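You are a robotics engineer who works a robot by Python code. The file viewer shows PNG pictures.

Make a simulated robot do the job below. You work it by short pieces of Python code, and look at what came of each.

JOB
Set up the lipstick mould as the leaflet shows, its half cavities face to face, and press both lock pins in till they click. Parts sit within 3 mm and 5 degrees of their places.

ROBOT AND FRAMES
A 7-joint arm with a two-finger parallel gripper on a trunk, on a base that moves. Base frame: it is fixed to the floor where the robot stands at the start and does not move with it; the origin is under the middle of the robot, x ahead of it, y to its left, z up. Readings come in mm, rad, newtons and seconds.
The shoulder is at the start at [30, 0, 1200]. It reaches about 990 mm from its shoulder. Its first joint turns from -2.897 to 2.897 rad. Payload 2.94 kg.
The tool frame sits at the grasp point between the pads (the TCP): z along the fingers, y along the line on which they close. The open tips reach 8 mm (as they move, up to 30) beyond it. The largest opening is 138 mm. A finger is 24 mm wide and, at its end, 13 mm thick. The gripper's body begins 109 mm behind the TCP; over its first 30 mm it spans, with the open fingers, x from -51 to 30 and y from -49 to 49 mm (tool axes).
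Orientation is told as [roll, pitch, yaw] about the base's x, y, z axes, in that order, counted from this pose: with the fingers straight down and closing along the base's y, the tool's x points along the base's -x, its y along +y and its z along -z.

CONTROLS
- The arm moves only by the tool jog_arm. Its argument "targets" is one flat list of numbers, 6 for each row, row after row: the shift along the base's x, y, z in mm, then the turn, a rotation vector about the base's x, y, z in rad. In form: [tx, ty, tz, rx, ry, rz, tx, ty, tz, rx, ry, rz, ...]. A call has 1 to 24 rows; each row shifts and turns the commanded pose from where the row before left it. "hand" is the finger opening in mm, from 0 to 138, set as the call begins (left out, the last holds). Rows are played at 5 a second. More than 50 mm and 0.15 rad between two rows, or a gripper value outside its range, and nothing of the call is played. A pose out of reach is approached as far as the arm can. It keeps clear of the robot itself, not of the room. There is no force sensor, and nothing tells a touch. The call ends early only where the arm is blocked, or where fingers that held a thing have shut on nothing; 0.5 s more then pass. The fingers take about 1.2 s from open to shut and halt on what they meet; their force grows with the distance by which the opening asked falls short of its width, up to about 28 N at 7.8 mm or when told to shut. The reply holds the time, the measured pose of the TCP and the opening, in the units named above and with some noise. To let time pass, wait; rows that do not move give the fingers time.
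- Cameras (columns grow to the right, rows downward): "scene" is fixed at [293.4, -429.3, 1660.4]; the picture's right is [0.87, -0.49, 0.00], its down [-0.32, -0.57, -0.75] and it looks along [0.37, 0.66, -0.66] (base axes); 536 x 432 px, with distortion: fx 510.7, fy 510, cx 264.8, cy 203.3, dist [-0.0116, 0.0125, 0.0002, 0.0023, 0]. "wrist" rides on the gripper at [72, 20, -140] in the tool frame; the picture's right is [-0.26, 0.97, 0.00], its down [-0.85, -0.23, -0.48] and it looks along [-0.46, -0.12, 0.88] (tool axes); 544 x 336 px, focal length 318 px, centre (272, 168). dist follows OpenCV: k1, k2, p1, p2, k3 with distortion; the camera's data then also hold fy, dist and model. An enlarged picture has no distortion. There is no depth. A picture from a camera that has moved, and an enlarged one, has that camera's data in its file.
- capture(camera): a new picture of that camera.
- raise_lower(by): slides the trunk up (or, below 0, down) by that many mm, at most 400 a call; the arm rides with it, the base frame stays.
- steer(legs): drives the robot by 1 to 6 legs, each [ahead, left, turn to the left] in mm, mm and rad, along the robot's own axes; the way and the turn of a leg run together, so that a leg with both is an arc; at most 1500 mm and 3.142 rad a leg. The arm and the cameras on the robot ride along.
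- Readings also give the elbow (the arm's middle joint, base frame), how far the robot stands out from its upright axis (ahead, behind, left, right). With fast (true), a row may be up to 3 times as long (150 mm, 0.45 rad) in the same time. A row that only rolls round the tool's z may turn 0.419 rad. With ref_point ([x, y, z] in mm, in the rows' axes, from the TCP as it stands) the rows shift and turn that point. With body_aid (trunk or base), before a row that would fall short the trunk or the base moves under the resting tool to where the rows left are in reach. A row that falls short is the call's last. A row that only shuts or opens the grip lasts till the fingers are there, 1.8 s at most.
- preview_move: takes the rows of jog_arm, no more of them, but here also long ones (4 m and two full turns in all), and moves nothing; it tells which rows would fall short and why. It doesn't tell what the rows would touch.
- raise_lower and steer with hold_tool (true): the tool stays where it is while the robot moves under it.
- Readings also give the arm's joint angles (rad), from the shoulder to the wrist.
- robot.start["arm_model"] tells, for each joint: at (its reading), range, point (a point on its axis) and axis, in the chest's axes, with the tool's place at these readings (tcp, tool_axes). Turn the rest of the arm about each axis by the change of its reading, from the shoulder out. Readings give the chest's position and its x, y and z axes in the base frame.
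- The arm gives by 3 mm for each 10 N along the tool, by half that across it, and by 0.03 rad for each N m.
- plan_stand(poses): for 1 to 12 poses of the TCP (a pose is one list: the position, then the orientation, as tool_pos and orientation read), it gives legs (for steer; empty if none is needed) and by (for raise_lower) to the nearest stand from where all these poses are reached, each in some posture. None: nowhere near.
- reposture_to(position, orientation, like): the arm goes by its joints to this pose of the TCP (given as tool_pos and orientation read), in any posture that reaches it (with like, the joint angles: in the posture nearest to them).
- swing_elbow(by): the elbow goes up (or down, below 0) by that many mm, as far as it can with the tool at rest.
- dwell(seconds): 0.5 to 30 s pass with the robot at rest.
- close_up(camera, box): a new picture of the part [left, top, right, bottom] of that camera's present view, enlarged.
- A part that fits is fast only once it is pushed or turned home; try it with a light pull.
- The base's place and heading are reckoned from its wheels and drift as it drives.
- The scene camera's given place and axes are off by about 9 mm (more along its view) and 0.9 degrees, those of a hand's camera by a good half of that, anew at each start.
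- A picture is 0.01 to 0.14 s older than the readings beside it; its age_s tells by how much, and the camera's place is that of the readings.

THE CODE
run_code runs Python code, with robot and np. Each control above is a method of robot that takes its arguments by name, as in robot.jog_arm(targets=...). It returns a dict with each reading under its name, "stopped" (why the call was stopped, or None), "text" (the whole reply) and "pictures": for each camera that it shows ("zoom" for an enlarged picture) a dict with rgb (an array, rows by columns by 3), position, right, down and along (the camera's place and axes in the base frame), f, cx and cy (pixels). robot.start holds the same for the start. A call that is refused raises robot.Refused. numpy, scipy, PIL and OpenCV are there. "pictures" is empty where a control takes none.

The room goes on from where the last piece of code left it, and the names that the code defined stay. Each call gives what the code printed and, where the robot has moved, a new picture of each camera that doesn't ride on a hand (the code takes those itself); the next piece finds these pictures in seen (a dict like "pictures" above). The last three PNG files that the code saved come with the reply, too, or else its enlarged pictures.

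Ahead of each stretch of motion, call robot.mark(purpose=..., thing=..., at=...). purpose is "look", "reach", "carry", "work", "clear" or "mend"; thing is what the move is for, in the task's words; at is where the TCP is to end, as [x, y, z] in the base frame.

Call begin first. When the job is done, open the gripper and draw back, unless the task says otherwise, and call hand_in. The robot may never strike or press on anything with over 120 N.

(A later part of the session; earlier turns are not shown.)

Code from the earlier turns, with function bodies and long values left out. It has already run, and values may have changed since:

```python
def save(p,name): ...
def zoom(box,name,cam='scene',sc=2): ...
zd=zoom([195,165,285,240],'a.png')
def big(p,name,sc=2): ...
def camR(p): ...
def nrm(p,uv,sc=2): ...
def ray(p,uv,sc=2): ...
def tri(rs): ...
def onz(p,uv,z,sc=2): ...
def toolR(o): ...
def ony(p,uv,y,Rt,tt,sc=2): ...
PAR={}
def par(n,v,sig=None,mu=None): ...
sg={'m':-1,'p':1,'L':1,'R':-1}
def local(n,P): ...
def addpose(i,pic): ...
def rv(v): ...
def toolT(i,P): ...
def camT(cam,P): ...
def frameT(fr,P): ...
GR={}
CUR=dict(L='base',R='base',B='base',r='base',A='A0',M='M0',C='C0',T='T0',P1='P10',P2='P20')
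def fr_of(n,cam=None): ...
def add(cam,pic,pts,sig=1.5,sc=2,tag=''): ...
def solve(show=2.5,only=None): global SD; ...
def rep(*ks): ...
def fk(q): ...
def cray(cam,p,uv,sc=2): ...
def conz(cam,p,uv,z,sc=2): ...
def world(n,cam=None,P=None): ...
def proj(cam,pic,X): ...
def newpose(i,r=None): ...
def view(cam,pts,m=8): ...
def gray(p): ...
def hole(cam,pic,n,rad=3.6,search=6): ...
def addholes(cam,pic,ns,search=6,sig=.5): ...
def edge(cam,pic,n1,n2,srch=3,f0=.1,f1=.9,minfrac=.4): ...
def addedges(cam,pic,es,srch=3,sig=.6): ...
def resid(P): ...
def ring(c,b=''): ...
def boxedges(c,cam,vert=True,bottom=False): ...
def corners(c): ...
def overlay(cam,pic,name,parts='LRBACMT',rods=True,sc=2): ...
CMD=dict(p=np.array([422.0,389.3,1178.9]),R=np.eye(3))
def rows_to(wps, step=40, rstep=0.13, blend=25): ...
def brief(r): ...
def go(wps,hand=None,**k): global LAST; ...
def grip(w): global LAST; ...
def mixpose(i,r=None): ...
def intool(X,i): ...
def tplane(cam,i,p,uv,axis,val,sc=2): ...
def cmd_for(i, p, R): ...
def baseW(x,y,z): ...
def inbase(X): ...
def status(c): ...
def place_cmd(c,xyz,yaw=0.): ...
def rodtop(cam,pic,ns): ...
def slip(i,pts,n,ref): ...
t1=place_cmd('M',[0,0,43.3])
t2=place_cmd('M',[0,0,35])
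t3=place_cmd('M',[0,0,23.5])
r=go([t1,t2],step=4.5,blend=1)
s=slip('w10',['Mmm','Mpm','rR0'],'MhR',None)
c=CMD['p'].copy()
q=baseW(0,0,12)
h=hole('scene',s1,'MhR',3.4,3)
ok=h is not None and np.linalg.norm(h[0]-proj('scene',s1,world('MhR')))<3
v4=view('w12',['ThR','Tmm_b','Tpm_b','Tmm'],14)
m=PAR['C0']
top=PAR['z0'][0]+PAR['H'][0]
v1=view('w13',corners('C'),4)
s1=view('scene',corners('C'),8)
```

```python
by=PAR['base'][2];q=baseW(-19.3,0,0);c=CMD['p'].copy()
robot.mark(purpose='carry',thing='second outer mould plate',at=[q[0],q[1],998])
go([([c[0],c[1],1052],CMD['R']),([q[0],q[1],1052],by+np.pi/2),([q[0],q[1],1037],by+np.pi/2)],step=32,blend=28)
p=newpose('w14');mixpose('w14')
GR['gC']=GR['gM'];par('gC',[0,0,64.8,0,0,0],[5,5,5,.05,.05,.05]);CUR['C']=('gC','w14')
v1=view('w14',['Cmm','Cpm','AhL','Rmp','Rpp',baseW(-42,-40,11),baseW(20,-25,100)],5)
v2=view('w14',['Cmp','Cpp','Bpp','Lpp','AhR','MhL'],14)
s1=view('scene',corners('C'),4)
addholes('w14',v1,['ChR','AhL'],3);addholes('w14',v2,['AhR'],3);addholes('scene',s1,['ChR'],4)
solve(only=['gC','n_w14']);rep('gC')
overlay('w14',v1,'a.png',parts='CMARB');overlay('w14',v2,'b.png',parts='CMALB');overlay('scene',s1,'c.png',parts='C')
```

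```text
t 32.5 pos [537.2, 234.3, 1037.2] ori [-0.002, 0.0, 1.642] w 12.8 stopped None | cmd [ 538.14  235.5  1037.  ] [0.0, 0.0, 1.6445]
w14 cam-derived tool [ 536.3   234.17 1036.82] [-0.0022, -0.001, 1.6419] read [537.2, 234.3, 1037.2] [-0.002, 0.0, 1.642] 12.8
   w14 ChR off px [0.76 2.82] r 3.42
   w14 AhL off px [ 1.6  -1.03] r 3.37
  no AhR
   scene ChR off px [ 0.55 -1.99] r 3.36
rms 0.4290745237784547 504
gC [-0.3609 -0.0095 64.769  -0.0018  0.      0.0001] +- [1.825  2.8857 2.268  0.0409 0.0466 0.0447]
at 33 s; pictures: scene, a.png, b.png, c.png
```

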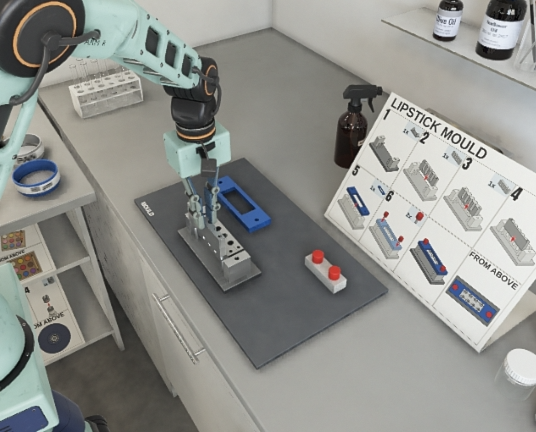

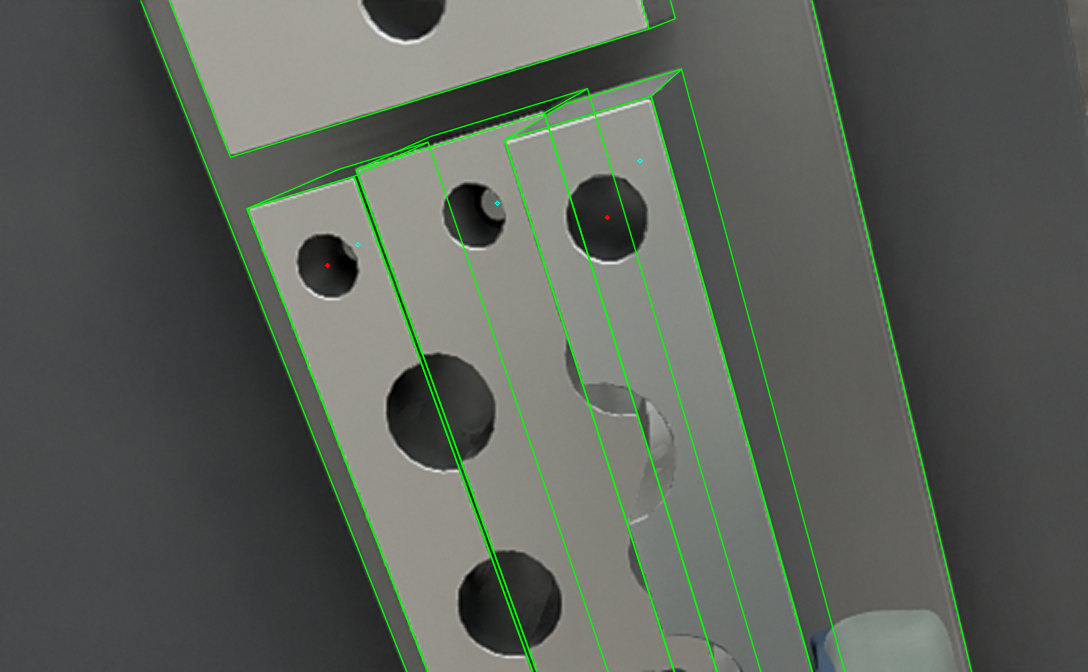

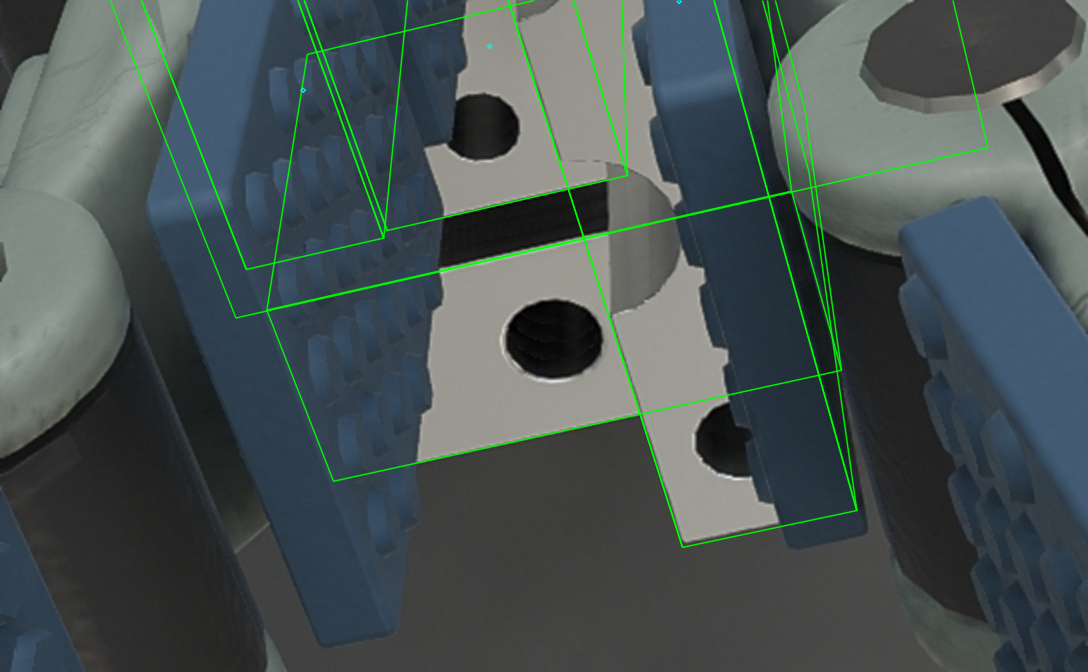

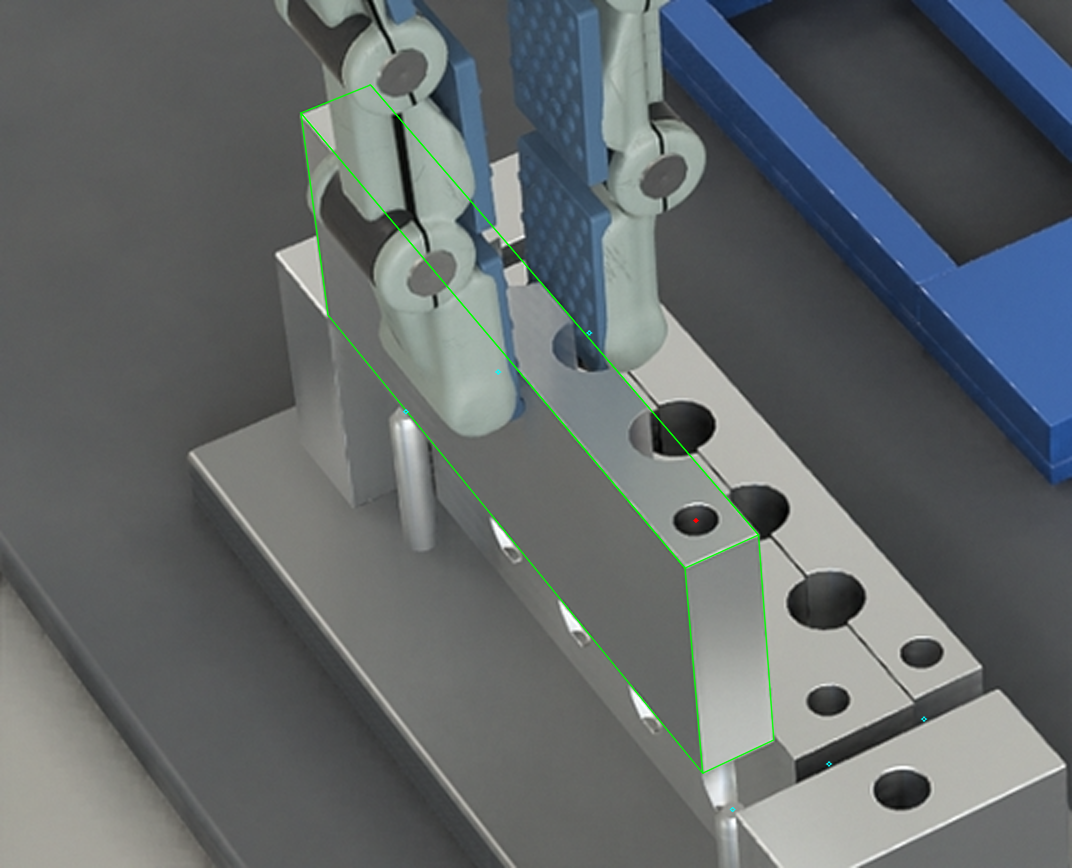

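```python
addholes('w14',v1,['MhR'],2);addholes('w14',v2,['Lh'],2)
addedges('w14',v1,[('Cmm','Cpm'),('Cpm','Cpp',.01,.17),('Cmm','Cmp',.01,.3),('Cmm_b','Cpm_b',.05,.7),('Cmm_b','Cmp_b',.02,.35),('Rmp','Rpp'),('Rpp','Rpm',.03,.6)],3)
addedges('w14',v2,[('Cmp','Cpp',.5,.95),('Cpp','Cpm',.01,.08),('Lpp','Lmp',.2,.55)],3)
addedges('scene',s1,[('Cmm','Cpm'),('Cmm','Cmp',.01,.3),('Cmm_b','Cmp_b',.02,.7),('Cmp_b','Cmm_b',.01,.25),('Cmm_b','Cpm_b'),('Cmm','Cmm_b'),('Cpm','Cpm_b'),('Cmp','Cmp_b',.02,.28),('Cmp','Cmp_b',.6,.95),('Cmp','Cpp',.03,.35)],2.5)
print('tip',tplane('scene','w14',s1,(520,419),1,6.4))
solve();rep('gC','n_w14');status('C')
assert abs(PAR['gC'][4])<.03
go([place_cmd('C',[-19.4,0,53]),place_cmd('C',[-17.8,0,45])],step=9,blend=3)
p=newpose('w15');mixpose('w15');CUR['C']=('gC','w15')
v1=view('w15',['Cmm','Cpm','AhL','Rmp','Rpp',baseW(-42,-40,11),baseW(20,-25,85)],5)
v2=view('w15',['Cmp','Cpp','Bpp','Lpp','AhR','MhL'],14)
s1=view('scene',corners('C'),4)
addholes('w15',v1,['ChR','AhL','MhR'],3);addholes('scene',s1,['ChR'],3)
solve(only=['n_w15'])
addedges('w15',v1,[('Rmp','Rpp'),('Rpp','Rpm',.03,.5),('Cmm','Cmp',.01,.3),('Cmm_b','Cmp_b',.02,.35)],2);addedges('w15',v2,[('Cmp','Cpp',.5,.95),('Lpp','Lmp',.2,.55)],2)
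addedges('scene',s1,[('Cmm','Cpm'),('Cmm','Cmp',.01,.3),('Cmp_b','Cmm_b',.01,.9),('Cmm','Cmm_b',.1,.7),('Cpm','Cpm_b',.1,.6),('Cmp','Cmp_b',.02,.28),('Cmp','Cpp',.03,.35)],2)
solve();status('C')
overlay('w15',v1,'a.png',parts='CMARB');overlay('scene',s1,'c.png',parts='C')
```

```text
w14 MhR off px [-0.08 -0.84] r 3.39
   w14 Lh off px [-0.81 -1.03] r 4.36
  edges w14 7 of 7
  edges w14 3 of 3
  edges scene 10 of 10
tip [ 9.27  6.4  31.47]
rms 0.42272381565066536 546
gC [-0.2549  0.1087 65.0833 -0.0054  0.0027  0.0009] +- [0.2199 0.1843 0.5978 0.0014 0.0019 0.0012]
n_w14 [0.3452 0.135  0.0009 0.0004 0.0002 0.0006] +- [0.1947 0.1938 0.1806 0.0007 0.0007 0.0006]
ChL_b [-20.3   54.17  62.38]
ChR_b [-20.42 -55.66  62.87]
ChL [-20.26  54.37 106.86]
ChR [-20.38 -55.46 107.35]
up in base [0.0008, 0.0045, 1.0] long [0.0011, 1.0, -0.0045]
t 33.6 pos [539.9, 236.2, 1019.0] ori [0.002, -0.001, 1.645] w 12.8 stopped None | cmd [ 540.62  236.13 1019.37] [-0.0008, -0.0045, 1.6456]
w15 cam-derived tool [ 541.37  235.76 1018.64] [-0.0007, -0.0017, 1.6421] read [539.9, 236.2, 1019.0] [0.002, -0.001, 1.645] 12.8
   w15 ChR off px [ 0.18 -0.18] r 3.43
   w15 AhL off px [0.8  3.68] r 3.37
   w15 MhR off px [0.03 3.53] r 3.39
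   scene ChR off px [0.86 1.29] r 3.37
rms 0.422768531573155 550
  edges w15 3 of 4
  edges w15 2 of 2
  edges scene 6 of 7
rms 0.4230756260662124 572
ChL_b [-17.    54.85  44.2 ]
ChR_b [-17.03 -54.98  44.82]
ChL [-16.84  55.1   88.69]
ChR [-16.87 -54.73  89.31]
up in base [0.0037, 0.0056, 1.0] long [0.0003, 1.0, -0.0056]
at 34 s; pictures: scene, a.png, c.png
```

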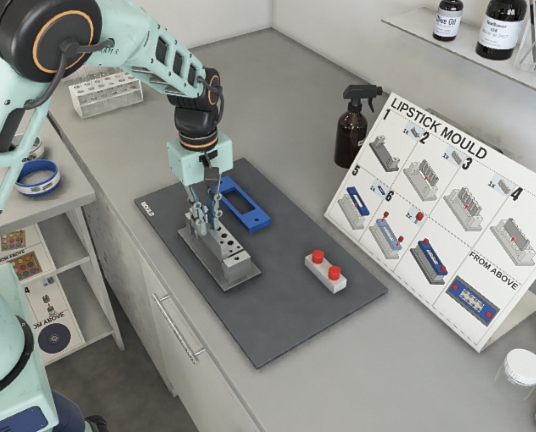

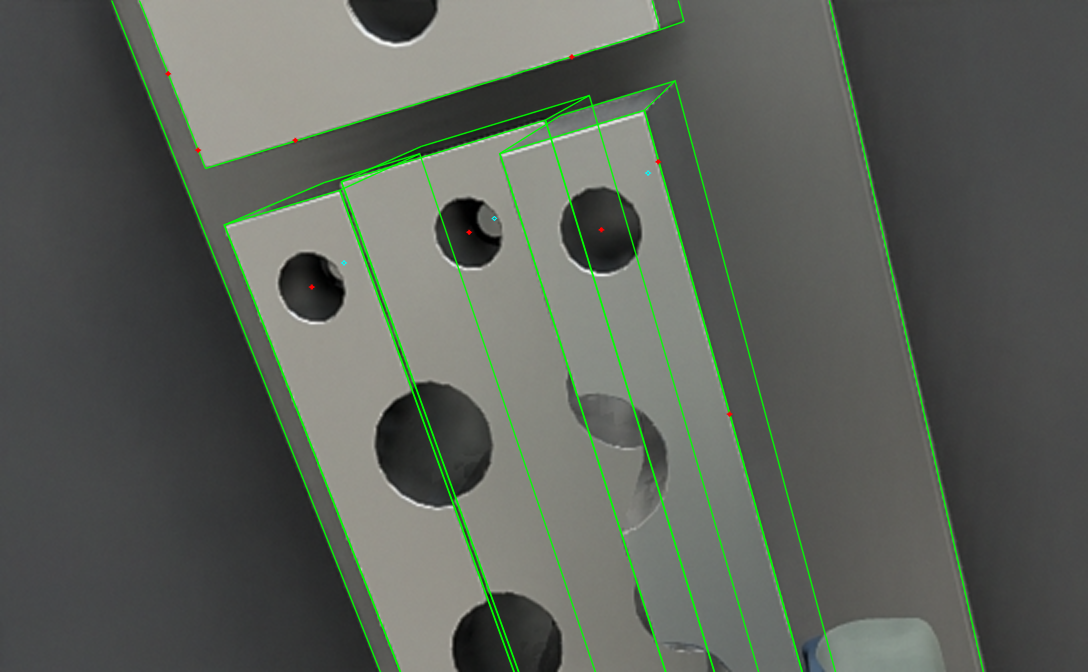

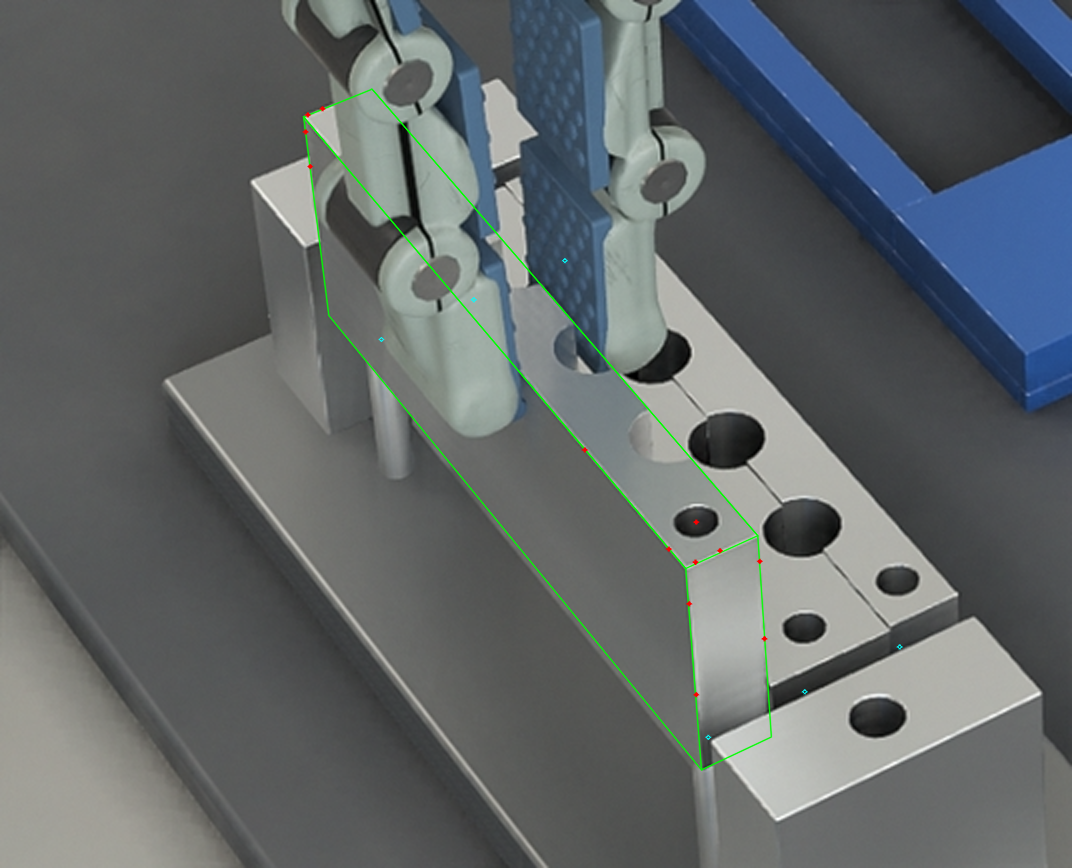

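```python
t1=place_cmd('C',[-17.5,0,43.3]);t2=place_cmd('C',[-17.5,0,35]);t3=place_cmd('C',[-17.5,0,23.0])
r=go([t1,t2],step=4.5,blend=1)
s=slip('w15',['Cmm','Cpm','MhR'],'ChR',None)
if s<.9 and not r['stopped'] and abs(r['tool_pos'][2]-CMD['p'][2])<2.2:
    go([t3],step=7);slip('w15',['Cmm','Cpm','MhR'],'ChR',None)
p=newpose('w16');mixpose('w16');CUR['C']=('gC','w16')
s1=view('scene',corners('L')+corners('R'),3)
overlay('scene',s1,'c.png',parts='CLRB');big(view('w16',corners('C')+corners('A'),4),'a.png')
```

```text
t 34.7 pos [540.1, 235.0, 1011.4] ori [-0.001, -0.007, 1.644] w 12.8 stopped None | cmd [ 539.93  235.79 1009.86] [-0.0045, -0.0101, 1.6459]
shift in grip mm [-0.04  0.02]
t 35.8 pos [539.9, 234.6, 999.4] ori [-0.003, -0.007, 1.644] w 12.8 stopped None | cmd [539.93 235.79 997.86] [-0.0045, -0.0101, 1.6459]
shift in grip mm [-0.05  0.04]
w16 cam-derived tool [540.47 234.78 997.7 ] [-0.0038, -0.0073, 1.6432] read [539.9, 234.6, 999.4] [-0.003, -0.007, 1.644] 12.8
at 36 s; pictures: scene, c.png, a.png
```

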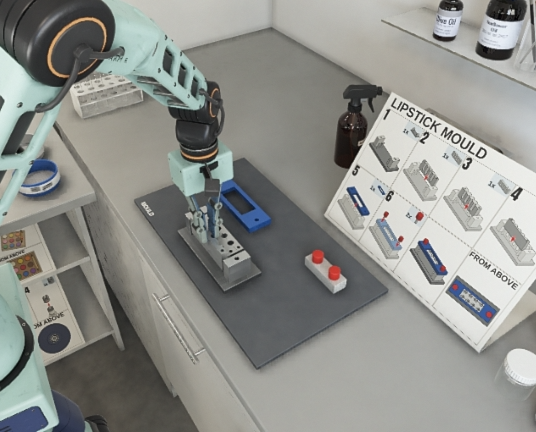

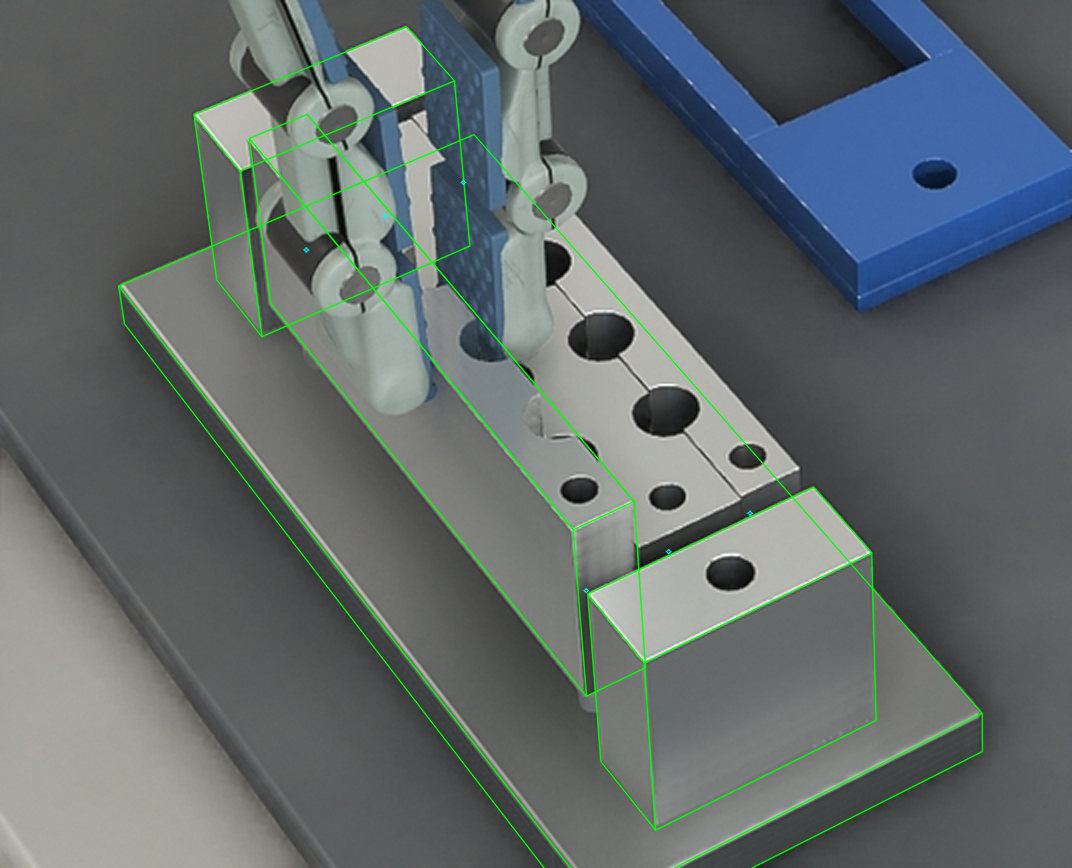

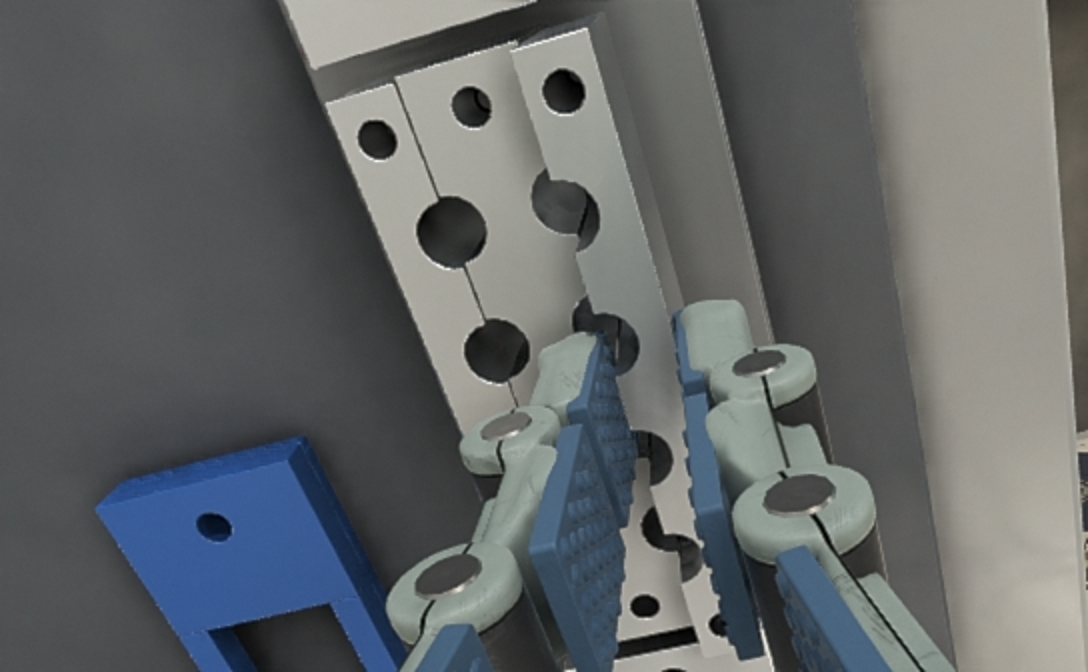

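```python
m=PAR['T0'];z0=PAR['z0'][0];c=CMD['p'].copy()
robot.mark(purpose='clear',thing='second outer mould plate',at=[c[0],c[1],1020])
grip(28)
q=baseW(-17.5,0,12);par('C1',[*q,0,0,PAR['base'][2]],[1,1,1,.01,.01,.01]);CUR['C']='C1'
s1=view('scene',corners('L')+corners('R'),3);h=hole('scene',s1,'ChR',3.4,3);overlay('scene',s1,'b.png',parts='CLRB')
ok=h is not None and np.linalg.norm(h[0]-proj('scene',s1,world('ChR')))<3;print('seated',ok,h)
if ok:
    robot.mark(purpose='reach',thing='blue top frame of the mould',at=[m[0],m[1],z0+33])
    go([([c[0],c[1],1020],CMD['R']),([m[0],m[1],1020],m[2]+np.pi/2),([m[0],m[1],z0+62],m[2]+np.pi/2)],hand=76,step=34,blend=25)
    p=newpose('w17');mixpose('w17')
    overlay('w17',p,'a.png',parts='TLAMC');s1=view('scene',corners('L')+corners('R'),3);big(s1,'b.png')
```

```text
t 36.6 pos [540.0, 234.7, 999.5] ori [-0.003, -0.007, 1.644] w 28.6 stopped None | cmd [539.93 235.79 997.86] [-0.0045, -0.0101, 1.6459]
seated True (array([291.09, 267.47]), np.float64(3.2938048231999724))
t 38.9 pos [663.2, 352.4, 971.8] ori [0.002, 0.003, 1.644] w 75.9 stopped None | cmd [662.75 352.5  971.33] [0.0, 0.0, 1.644]
w17 cam-derived tool [662.9  350.62 970.52] [0.0021, 0.002, 1.6422] read [663.2, 352.4, 971.8] [0.002, 0.003, 1.644] 75.9
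at 39 s; pictures: scene, a.png, b.png
```

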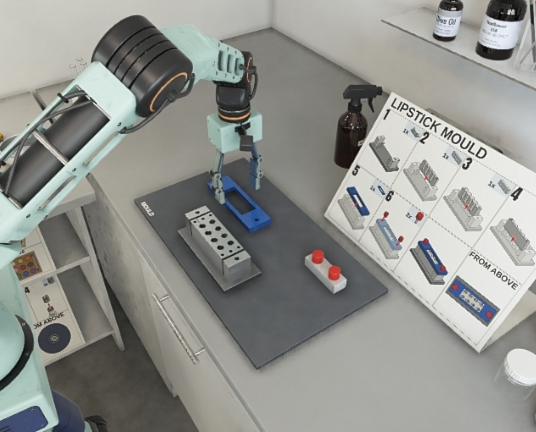

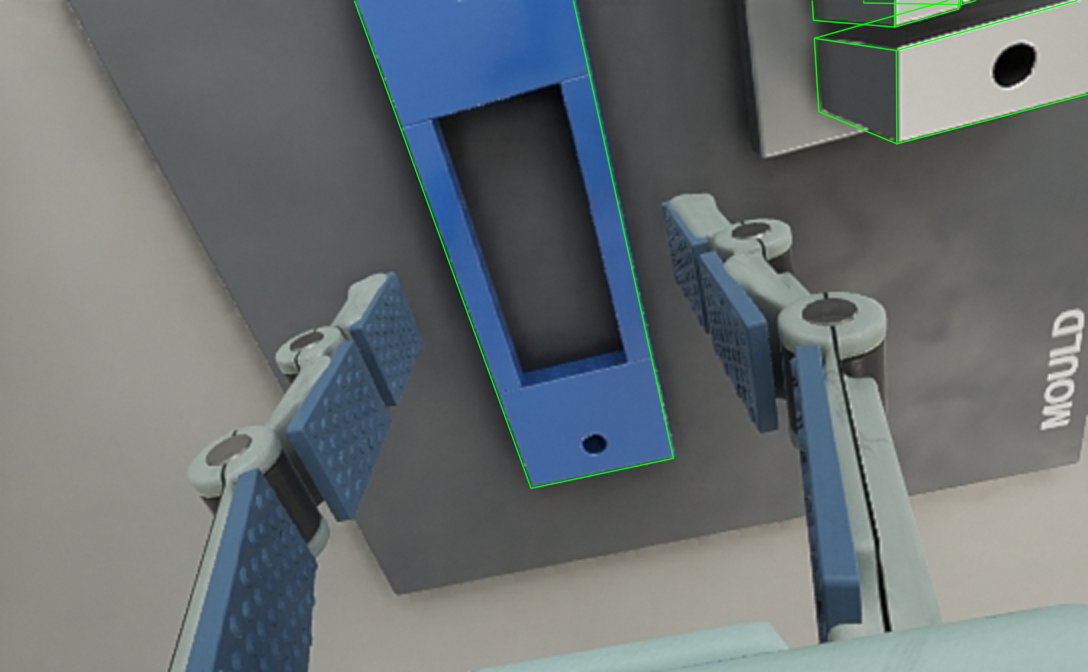

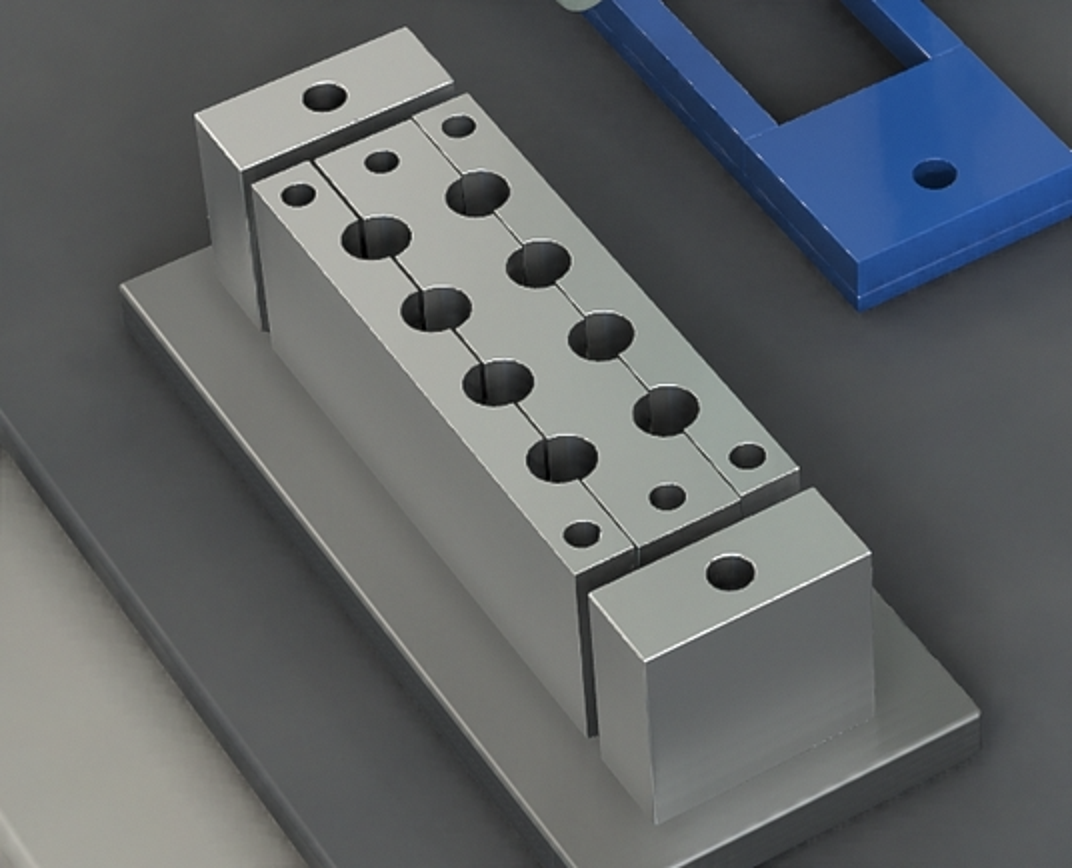

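```python
_local0=local
def local(n,P):
    if n[0]=='W': return [sg[n[1]]*P['WW'][0],sg[n[2]]*P['WL'][0],P['TH'][0]]
    return _local0(n,P)
CUR['W']='T0'
R,t=frameT('T0',PAR)
for uv in [(431,119),(561,82),(627,361),(524,386)]: print(R.T@(conz('w17',p,uv,PAR['z0'][0]+PAR['TH'][0])-t))
par('WW',19.3,5);par('WL',45.5,5)
add('w17',p,dict(Wpm=(431,119),Wmm=(561,82),Wmp=(627,361),Wpp=(524,386)),sig=2)
v1=view('w17',['Wmm','Wpm','Tmp','Tpp'],10);v2=view('w17',['Lh','Lpm_b','Lpp','Bpp'],8)
addholes('w17',v1,['ThL'],3);addholes('w17',v2,['Lh'],3);addholes('scene',s1,['ChL','ChR','Lh','Rh'],2)
solve(only=['n_w17','C1','WW','WL'])
addedges('w17',v1,ring('W')+[('Tmp','Tpp'),('Tmp','Tmm',.02,.7),('Tpp','Tpm',.02,.7)],2);addedges('w17',v2,[('Lpp','Lmp'),('Lpp','Lpm'),('Lpm','Lmm',.05,.6)],2);addedges('scene',zd,ring('W'),2)
solve();rep('T0','n_w17','TL','TW','TH','WW','WL','PW','PY1','HY','z0');status('C')
m=PAR['T0'];z0=PAR['z0'][0]
go([cmd_for('w17',[m[0],m[1],z0+33],m[2]+np.pi/2)],step=17);grip(0)
p=newpose('w18');mixpose('w18')
overlay('w18',p,'a.png',parts='T',rods=False)
s1=view('scene',corners('T'),8);overlay('scene',s1,'b.png',parts='T',rods=False)
```

```text
[ 18.46 -47.37  14.37]
[-19.64 -47.27  14.37]
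[-19.36  45.38  14.37]
[17.56 45.87 14.37]
   w17 ThL off px [ 1.05 -1.37] r 4.47
   w17 Lh off px [ 4.91 -5.68] r 4.58
   scene ChL off px [-1.08  0.15] r 3.34
   scene ChR off px [-0.43 -0.13] r 3.30
   scene Lh off px [-0.07  0.13] r 4.32
   scene Rh off px [-0.03  0.11] r 4.31
rms 0.42216524049505966 582
  edges w17 7 of 7
  edges w17 2 of 3
  edges scene 4 of 4
rms 0.4183354519319214 608
T0 [662.6887 352.407    0.0735] +- [0.2565 0.28   0.0011]
n_w17 [ 0.4248  0.3762  0.0873  0.0003 -0.0001  0.    ] +- [0.2187 0.2118 0.1771 0.0007 0.0008 0.0006]
TL [91.4143] +- [0.106]
TW [27.7365] +- [0.0595]
TH [14.3573] +- [0.1079]
WW [18.9384] +- [0.0908]
WL [46.7779] +- [0.1129]
PW [24.0328] +- [0.0379]
PY1 [87.8064] +- [0.0925]
HY [77.8516] +- [0.081]
z0 [909.3318] +- [0.558]
ChL_b [-17.83  55.03  12.  ]
ChR_b [-17.56 -54.79  12.02]
ChL [-17.87  55.04  56.49]
ChR [-17.61 -54.79  56.51]
up in base [-0.001, 0.0001, 1.0] long [-0.0024, 1.0, -0.0001]
t 40.2 pos [661.3, 352.3, 943.6] ori [0.001, 0.001, 1.644] w 75.9 stopped None | cmd [661.96 353.02 942.42] [-0.002, -0.0022, 1.6452]
t 41.3 pos [661.5, 352.4, 943.8] ori [0.002, 0.003, 1.644] w 55.5 stopped None | cmd [661.96 353.02 942.42] [-0.002, -0.0022, 1.6452]
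w18 cam-derived tool [662.96 353.06 942.7 ] [0.0007, 0.0011, 1.6427] read [661.5, 352.4, 943.8] [0.002, 0.003, 1.644] 55.5
at 41 s; pictures: scene, a.png, b.png
```

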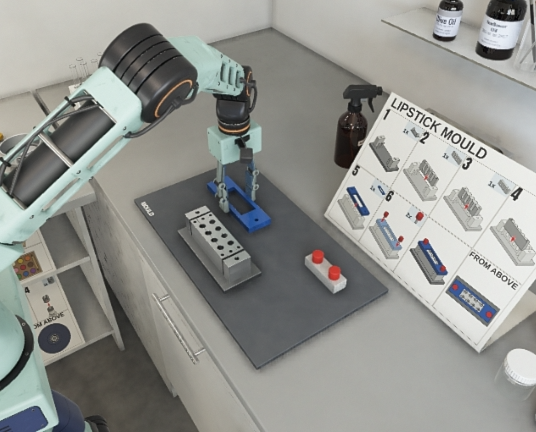

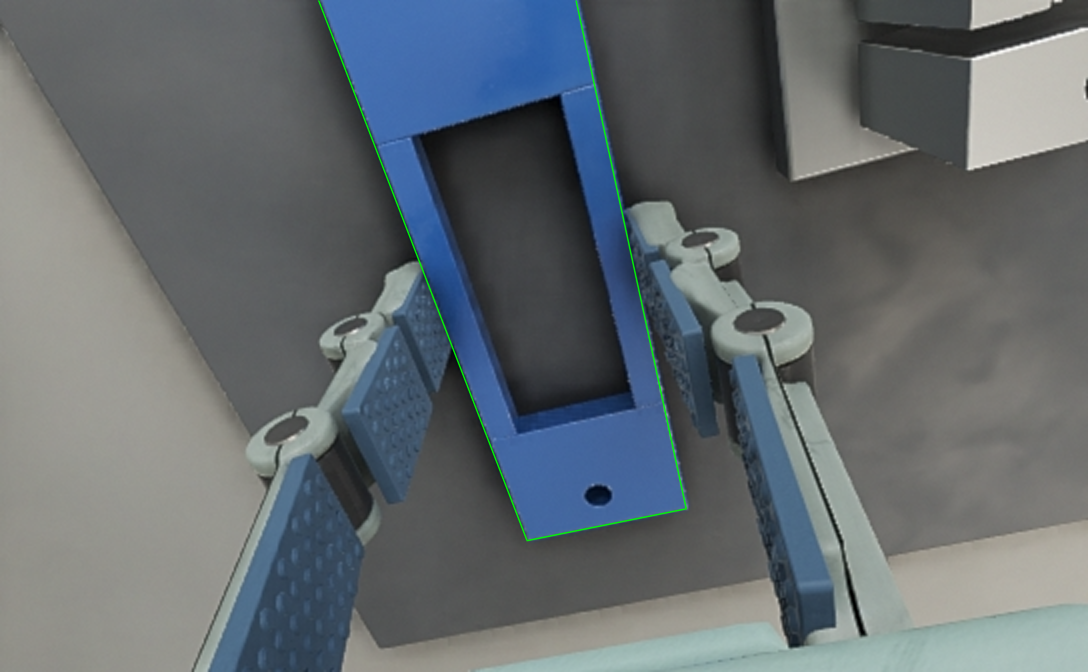

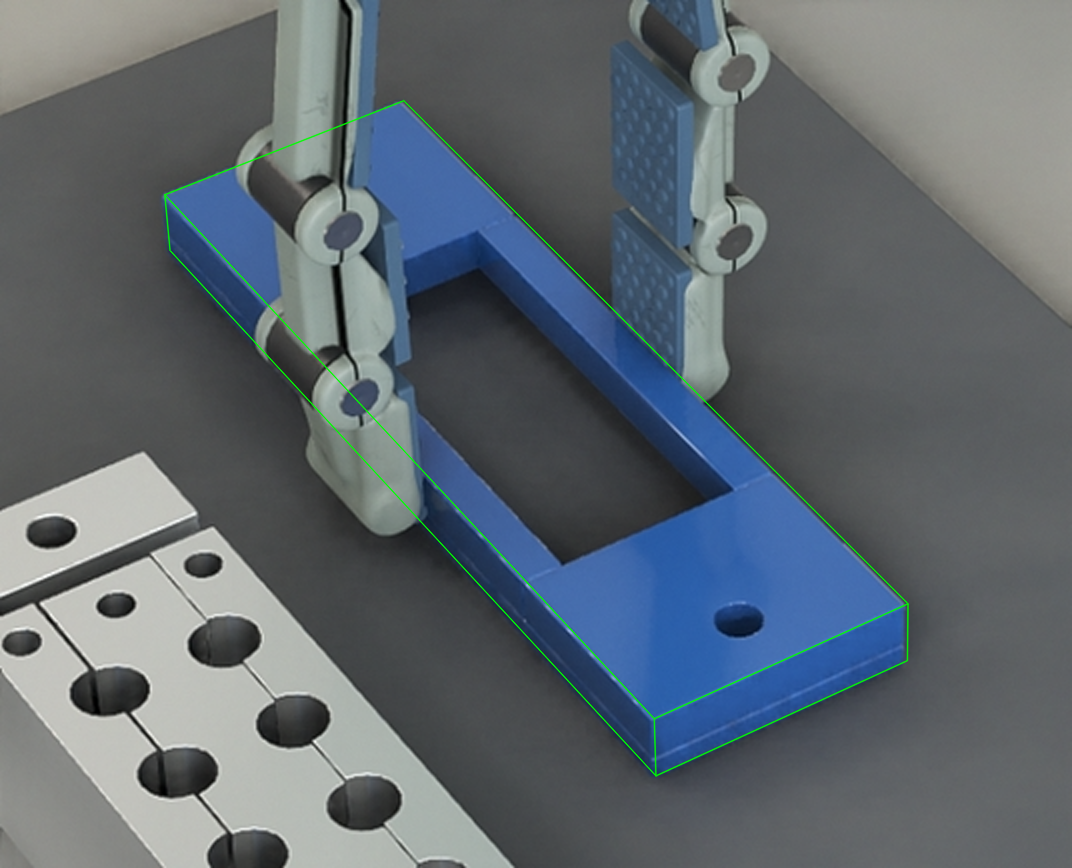

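```python
by=PAR['base'][2];q=baseW(0,0,0);c=CMD['p'].copy()
robot.mark(purpose='carry',thing='blue top frame of the mould',at=[q[0],q[1],995])
go([([c[0],c[1],1024],CMD['R']),([q[0]+.5,q[1],1024],by+np.pi/2+.001),([q[0]+.5,q[1],1004],by+np.pi/2+.001)],step=30,blend=25)
p=newpose('w19');mixpose('w19')
GR['gT']=GR['gM'];par('gT',[0,0,33.5,0,0,0],[5,5,5,.05,.05,.05]);CUR['T']=CUR['W']=('gT','w19')
v1=view('w19',['Wmm','Wpm','Tmp','Tpp'],10)
s1=view('scene',corners('T'),4)
addholes('w19',v1,['ThL'],3);addholes('scene',s1,['ThR'],4)
solve(only=['gT','n_w19']);rep('gT')
overlay('w19',v1,'a.png',parts='TMB');overlay('scene',s1,'c.png',parts='TR')
```

```text
t 43.8 pos [557.6, 234.7, 1003.9] ori [0.002, 0.003, 1.644] w 55.5 stopped None | cmd [ 557.82  236.94 1004.  ] [0.0, 0.0, 1.6455]
w19 cam-derived tool [ 556.59  233.7  1003.96] [0.0027, -0.0002, 1.6411] read [557.6, 234.7, 1003.9] [0.002, 0.003, 1.644] 55.5
   w19 ThL off px [ 0.35 -0.74] r 4.49
   scene ThR off px [-0.47  0.32] r 4.53
rms 0.4176491084065947 610
gT [ 0.1063  0.2148 33.6725 -0.0026 -0.0003 -0.    ] +- [3.1837 1.3126 3.6053 0.0051 0.0495 0.0093]
at 44 s; pictures: scene, a.png, c.png
```

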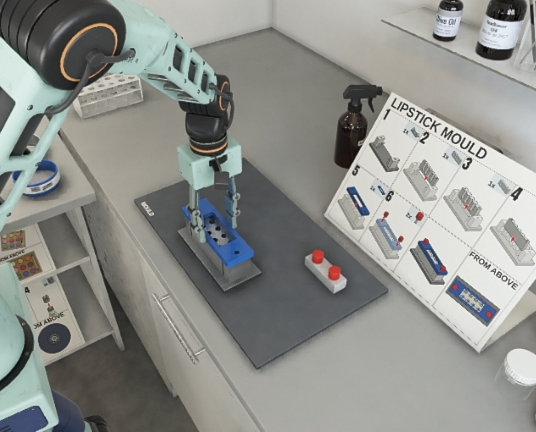

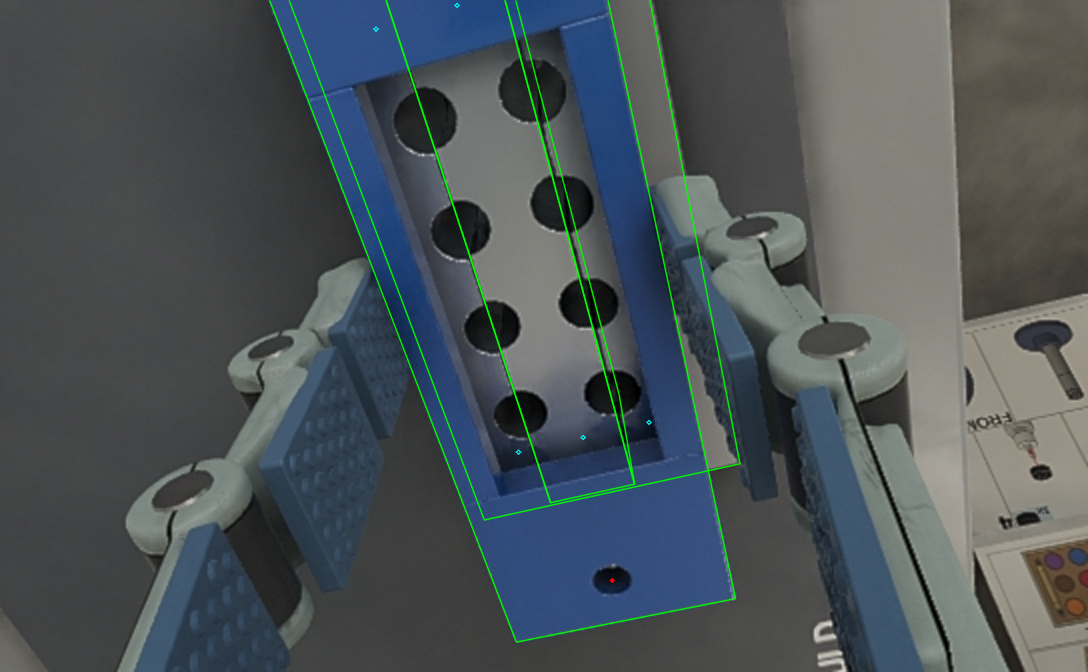

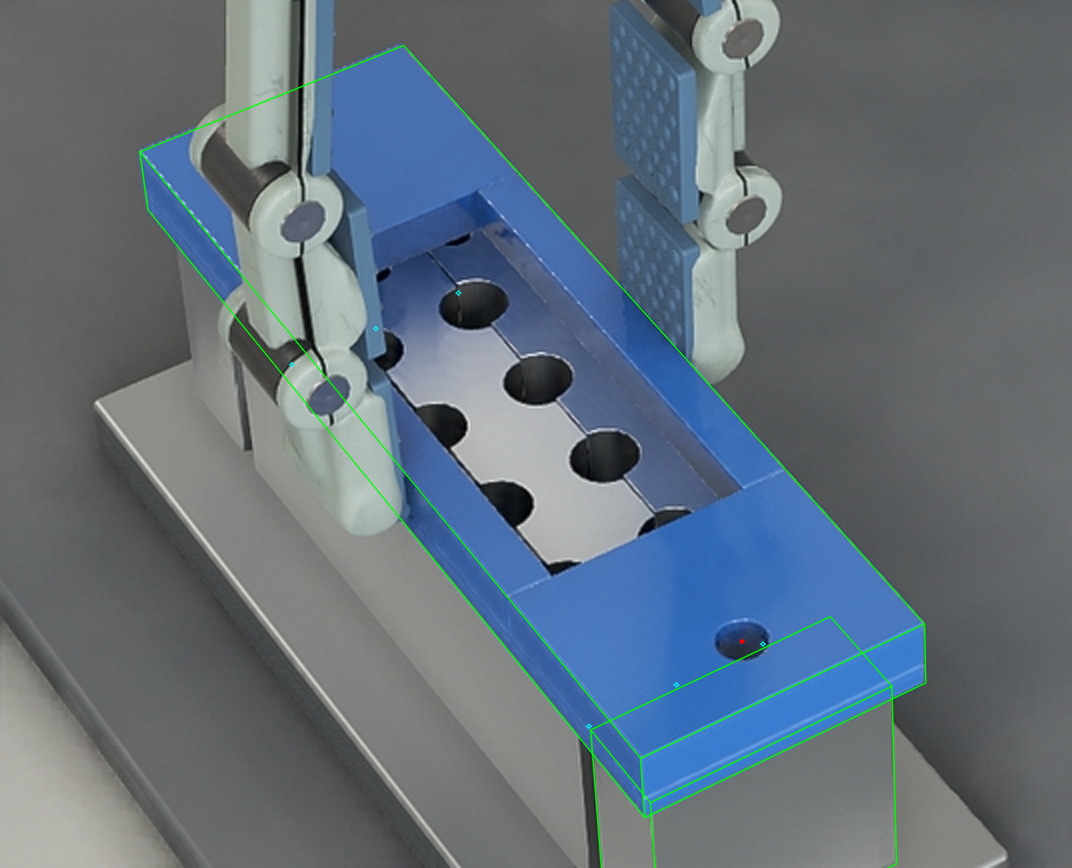

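```python
_local1=local
def local(n,P):
    if n[0]=='K': return [11.4 if n[1]=='p' else -11.0,(int(n[2])-1.5)*P['KP'][0]-.03,P['PH'][0]+.15]
    return _local1(n,P)
CUR['K']='base'
print([inbase(conz('w19',v1,uv,PAR['z0'][0]+56.4)) for uv in [(425,121),(520,414),(533,91),(612,393)]])
par('KP',23.5,3);PAR['KP'][0]=(inbase(conz('w19',v1,(520,414),PAR['z0'][0]+56.4))[1]-inbase(conz('w19',v1,(425,121),PAR['z0'][0]+56.4))[1])/3
def addcav(cam,pic,ns):
    for n in ns:
        h=hole(cam,pic,n,6.5,2.4)
        if h is None: print('  no',n);continue
        print('  ',n,h[0]-proj(cam,pic,world(n,cam)),'r %.2f'%h[1]);add(cam,pic,{n:h[0]},sig=.6,sc=1,tag='k');pic.setdefault('marks',[]).append(h[0])
KS=['K'+s+str(i) for s in 'mp' for i in range(4)]
addcav('w19',v1,KS);addcav('scene',s1,['Kp1','Kp2','Kp3'])
WE=ring('W')+[('Tmp','Tpp'),('Tmp','Tmm',.02,.35),('Tmp','Tmm',.6,.76),('Tpp','Tpm',.02,.35),('Tpp','Tpm',.6,.8)]
SE=[('Tmm','Tpm'),('Tpm','Tpp',.02,.35),('Tpp','Tpm',.02,.38),('Tmp','Tpp',.72,.98),('Tmm','Tmp',.02,.4),('Tmm_b','Tpm_b'),('Tmm_b','Tmp_b',.02,.4),('Tmp_b','Tmm_b',.01,.15),('Tmp','Tmp_b'),('Tpm','Tpm_b'),('Wmm','Wpm')]
addedges('w19',v1,WE,2.5);addedges('scene',s1,SE,2.5)
solve();rep('gT','n_w19','KP');status('T')
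overlay('w19',v1,'a.png',parts='T',rods=False);overlay('scene',s1,'c.png',parts='TR',rods=False)
```

```text
[array([ 11.32, -36.99,  56.4 ]), array([11.51, 34.97, 56.4 ]), array([-11.32, -36.97,  56.4 ]), array([-11.08,  35.1 ,  56.4 ])]
   Km0 [ 0.24 -2.83] r 6.63
   Km1 [-0.06 -2.19] r 6.62
   Km2 [ 0.03 -1.86] r 6.54
   Km3 [-0.22 -1.84] r 6.44
   Kp0 [-0.3  -2.94] r 6.40
   Kp1 [-0.4  -2.49] r 6.44
   Kp2 [-0.37 -2.17] r 6.39
   Kp3 [-0.31 -1.88] r 6.36
   Kp1 [0.08 0.2 ] r 6.39
   Kp2 [0.09 0.19] r 6.36
   Kp3 [0.32 0.31] r 6.41
  edges w19 9 of 9
  edges scene 11 of 11
rms 0.41397078666870446 661
gT [ 0.131   0.0026 34.0551  0.0022 -0.0023  0.0023] +- [0.263  0.1896 0.5966 0.0016 0.0055 0.0014]
n_w19 [ 0.0871  1.0358 -0.2509 -0.0001 -0.0001  0.0002] +- [0.1676 0.2143 0.2693 0.0008 0.0008 0.0007]
KP [23.9586] +- [0.0898]
ThL_b [-0.37 76.02 60.38]
ThR_b [ -0.32 -79.68  60.28]
ThL [-0.37 76.01 74.78]
ThR [ -0.32 -79.69  74.68]
up in base [0.0, -0.0006, 1.0] long [-0.0003, 1.0, 0.0006]
at 44 s; pictures: a.png, c.png
```

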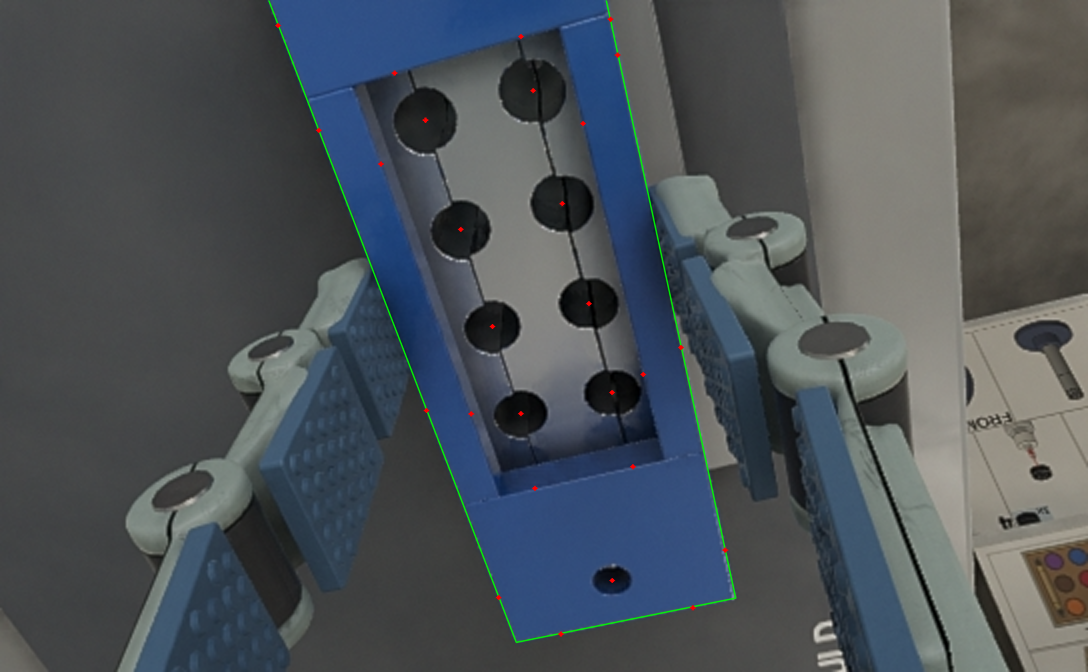

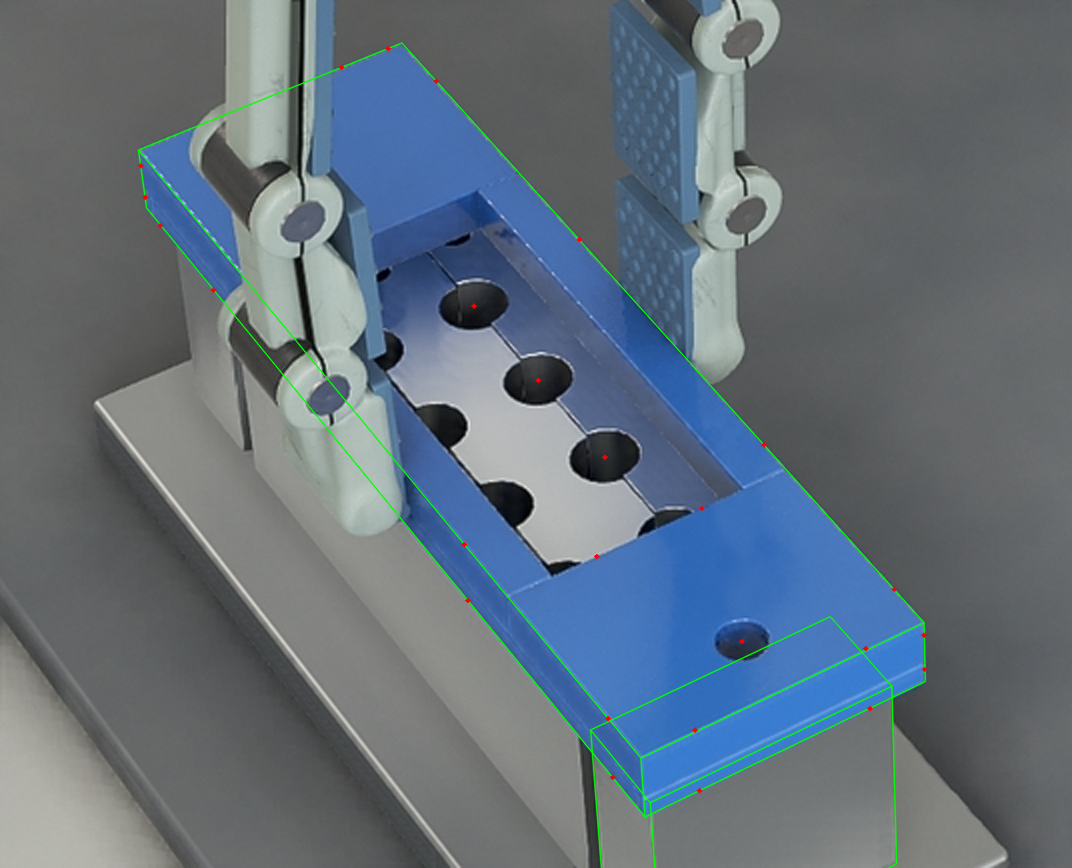

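```python
def measT(i):
    global v1,s1
    p=newpose(i);mixpose(i);CUR['T']=CUR['W']=('gT',i)
    v1=view(i,['Wmm','Wpm','Tmp','Tpp'],10);s1=view('scene',corners('T'),4)
    addholes(i,v1,['ThL'],3);addholes('scene',s1,['ThR'],3);addcav(i,v1,['Km0','Km3','Kp0','Kp3','Kp1','Km2'])
    solve(only=['n_'+i]);addedges(i,v1,WE,2);addedges('scene',s1,SE,2)
    solve(only=['n_'+i,'gT','n_w19']);status('T')
    overlay(i,v1,'a.png',parts='T',rods=False);overlay('scene',s1,'c.png',parts='TRB',rods=False)
go([place_cmd('T',[0,-.3,57.9])],step=3)
measT('w20')
```

```text
t 44.4 pos [557.1, 237.4, 1001.6] ori [0.002, 0.003, 1.644] w 55.5 stopped None | cmd [ 558.05  238.51 1001.57] [-0.0, 0.0006, 1.6452]
w20 cam-derived tool [ 557.89  235.69 1000.15] [0.0022, 0.0014, 1.6423] read [557.1, 237.4, 1001.6] [0.002, 0.003, 1.644] 55.5
   w20 ThL off px [ 0.11 -0.03] r 4.48
   scene ThR off px [ 0.26 -2.27] r 4.54
   Km0 [ 0.85 -1.38] r 6.60
   Km3 [ 0.46 -1.56] r 6.56
   Kp0 [ 0.77 -1.48] r 6.43
   Kp3 [ 0.65 -1.91] r 6.22
   Kp1 [ 0.82 -1.66] r 6.34
   Km2 [ 0.37 -1.63] r 6.48
rms 0.4127359396094807 669
  edges w20 9 of 9
  edges scene 11 of 11
rms 0.4090151277806976 709
ThL_b [ 0.41 77.66 58.3 ]
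ThR_b [  0.48 -78.04  58.28]
ThL [ 0.4  77.66 72.69]
ThR [  0.46 -78.04  72.67]
up in base [-0.0012, -0.0001, 1.0] long [-0.0004, 1.0, 0.0001]
at 44 s; pictures: scene, a.png, c.png
```

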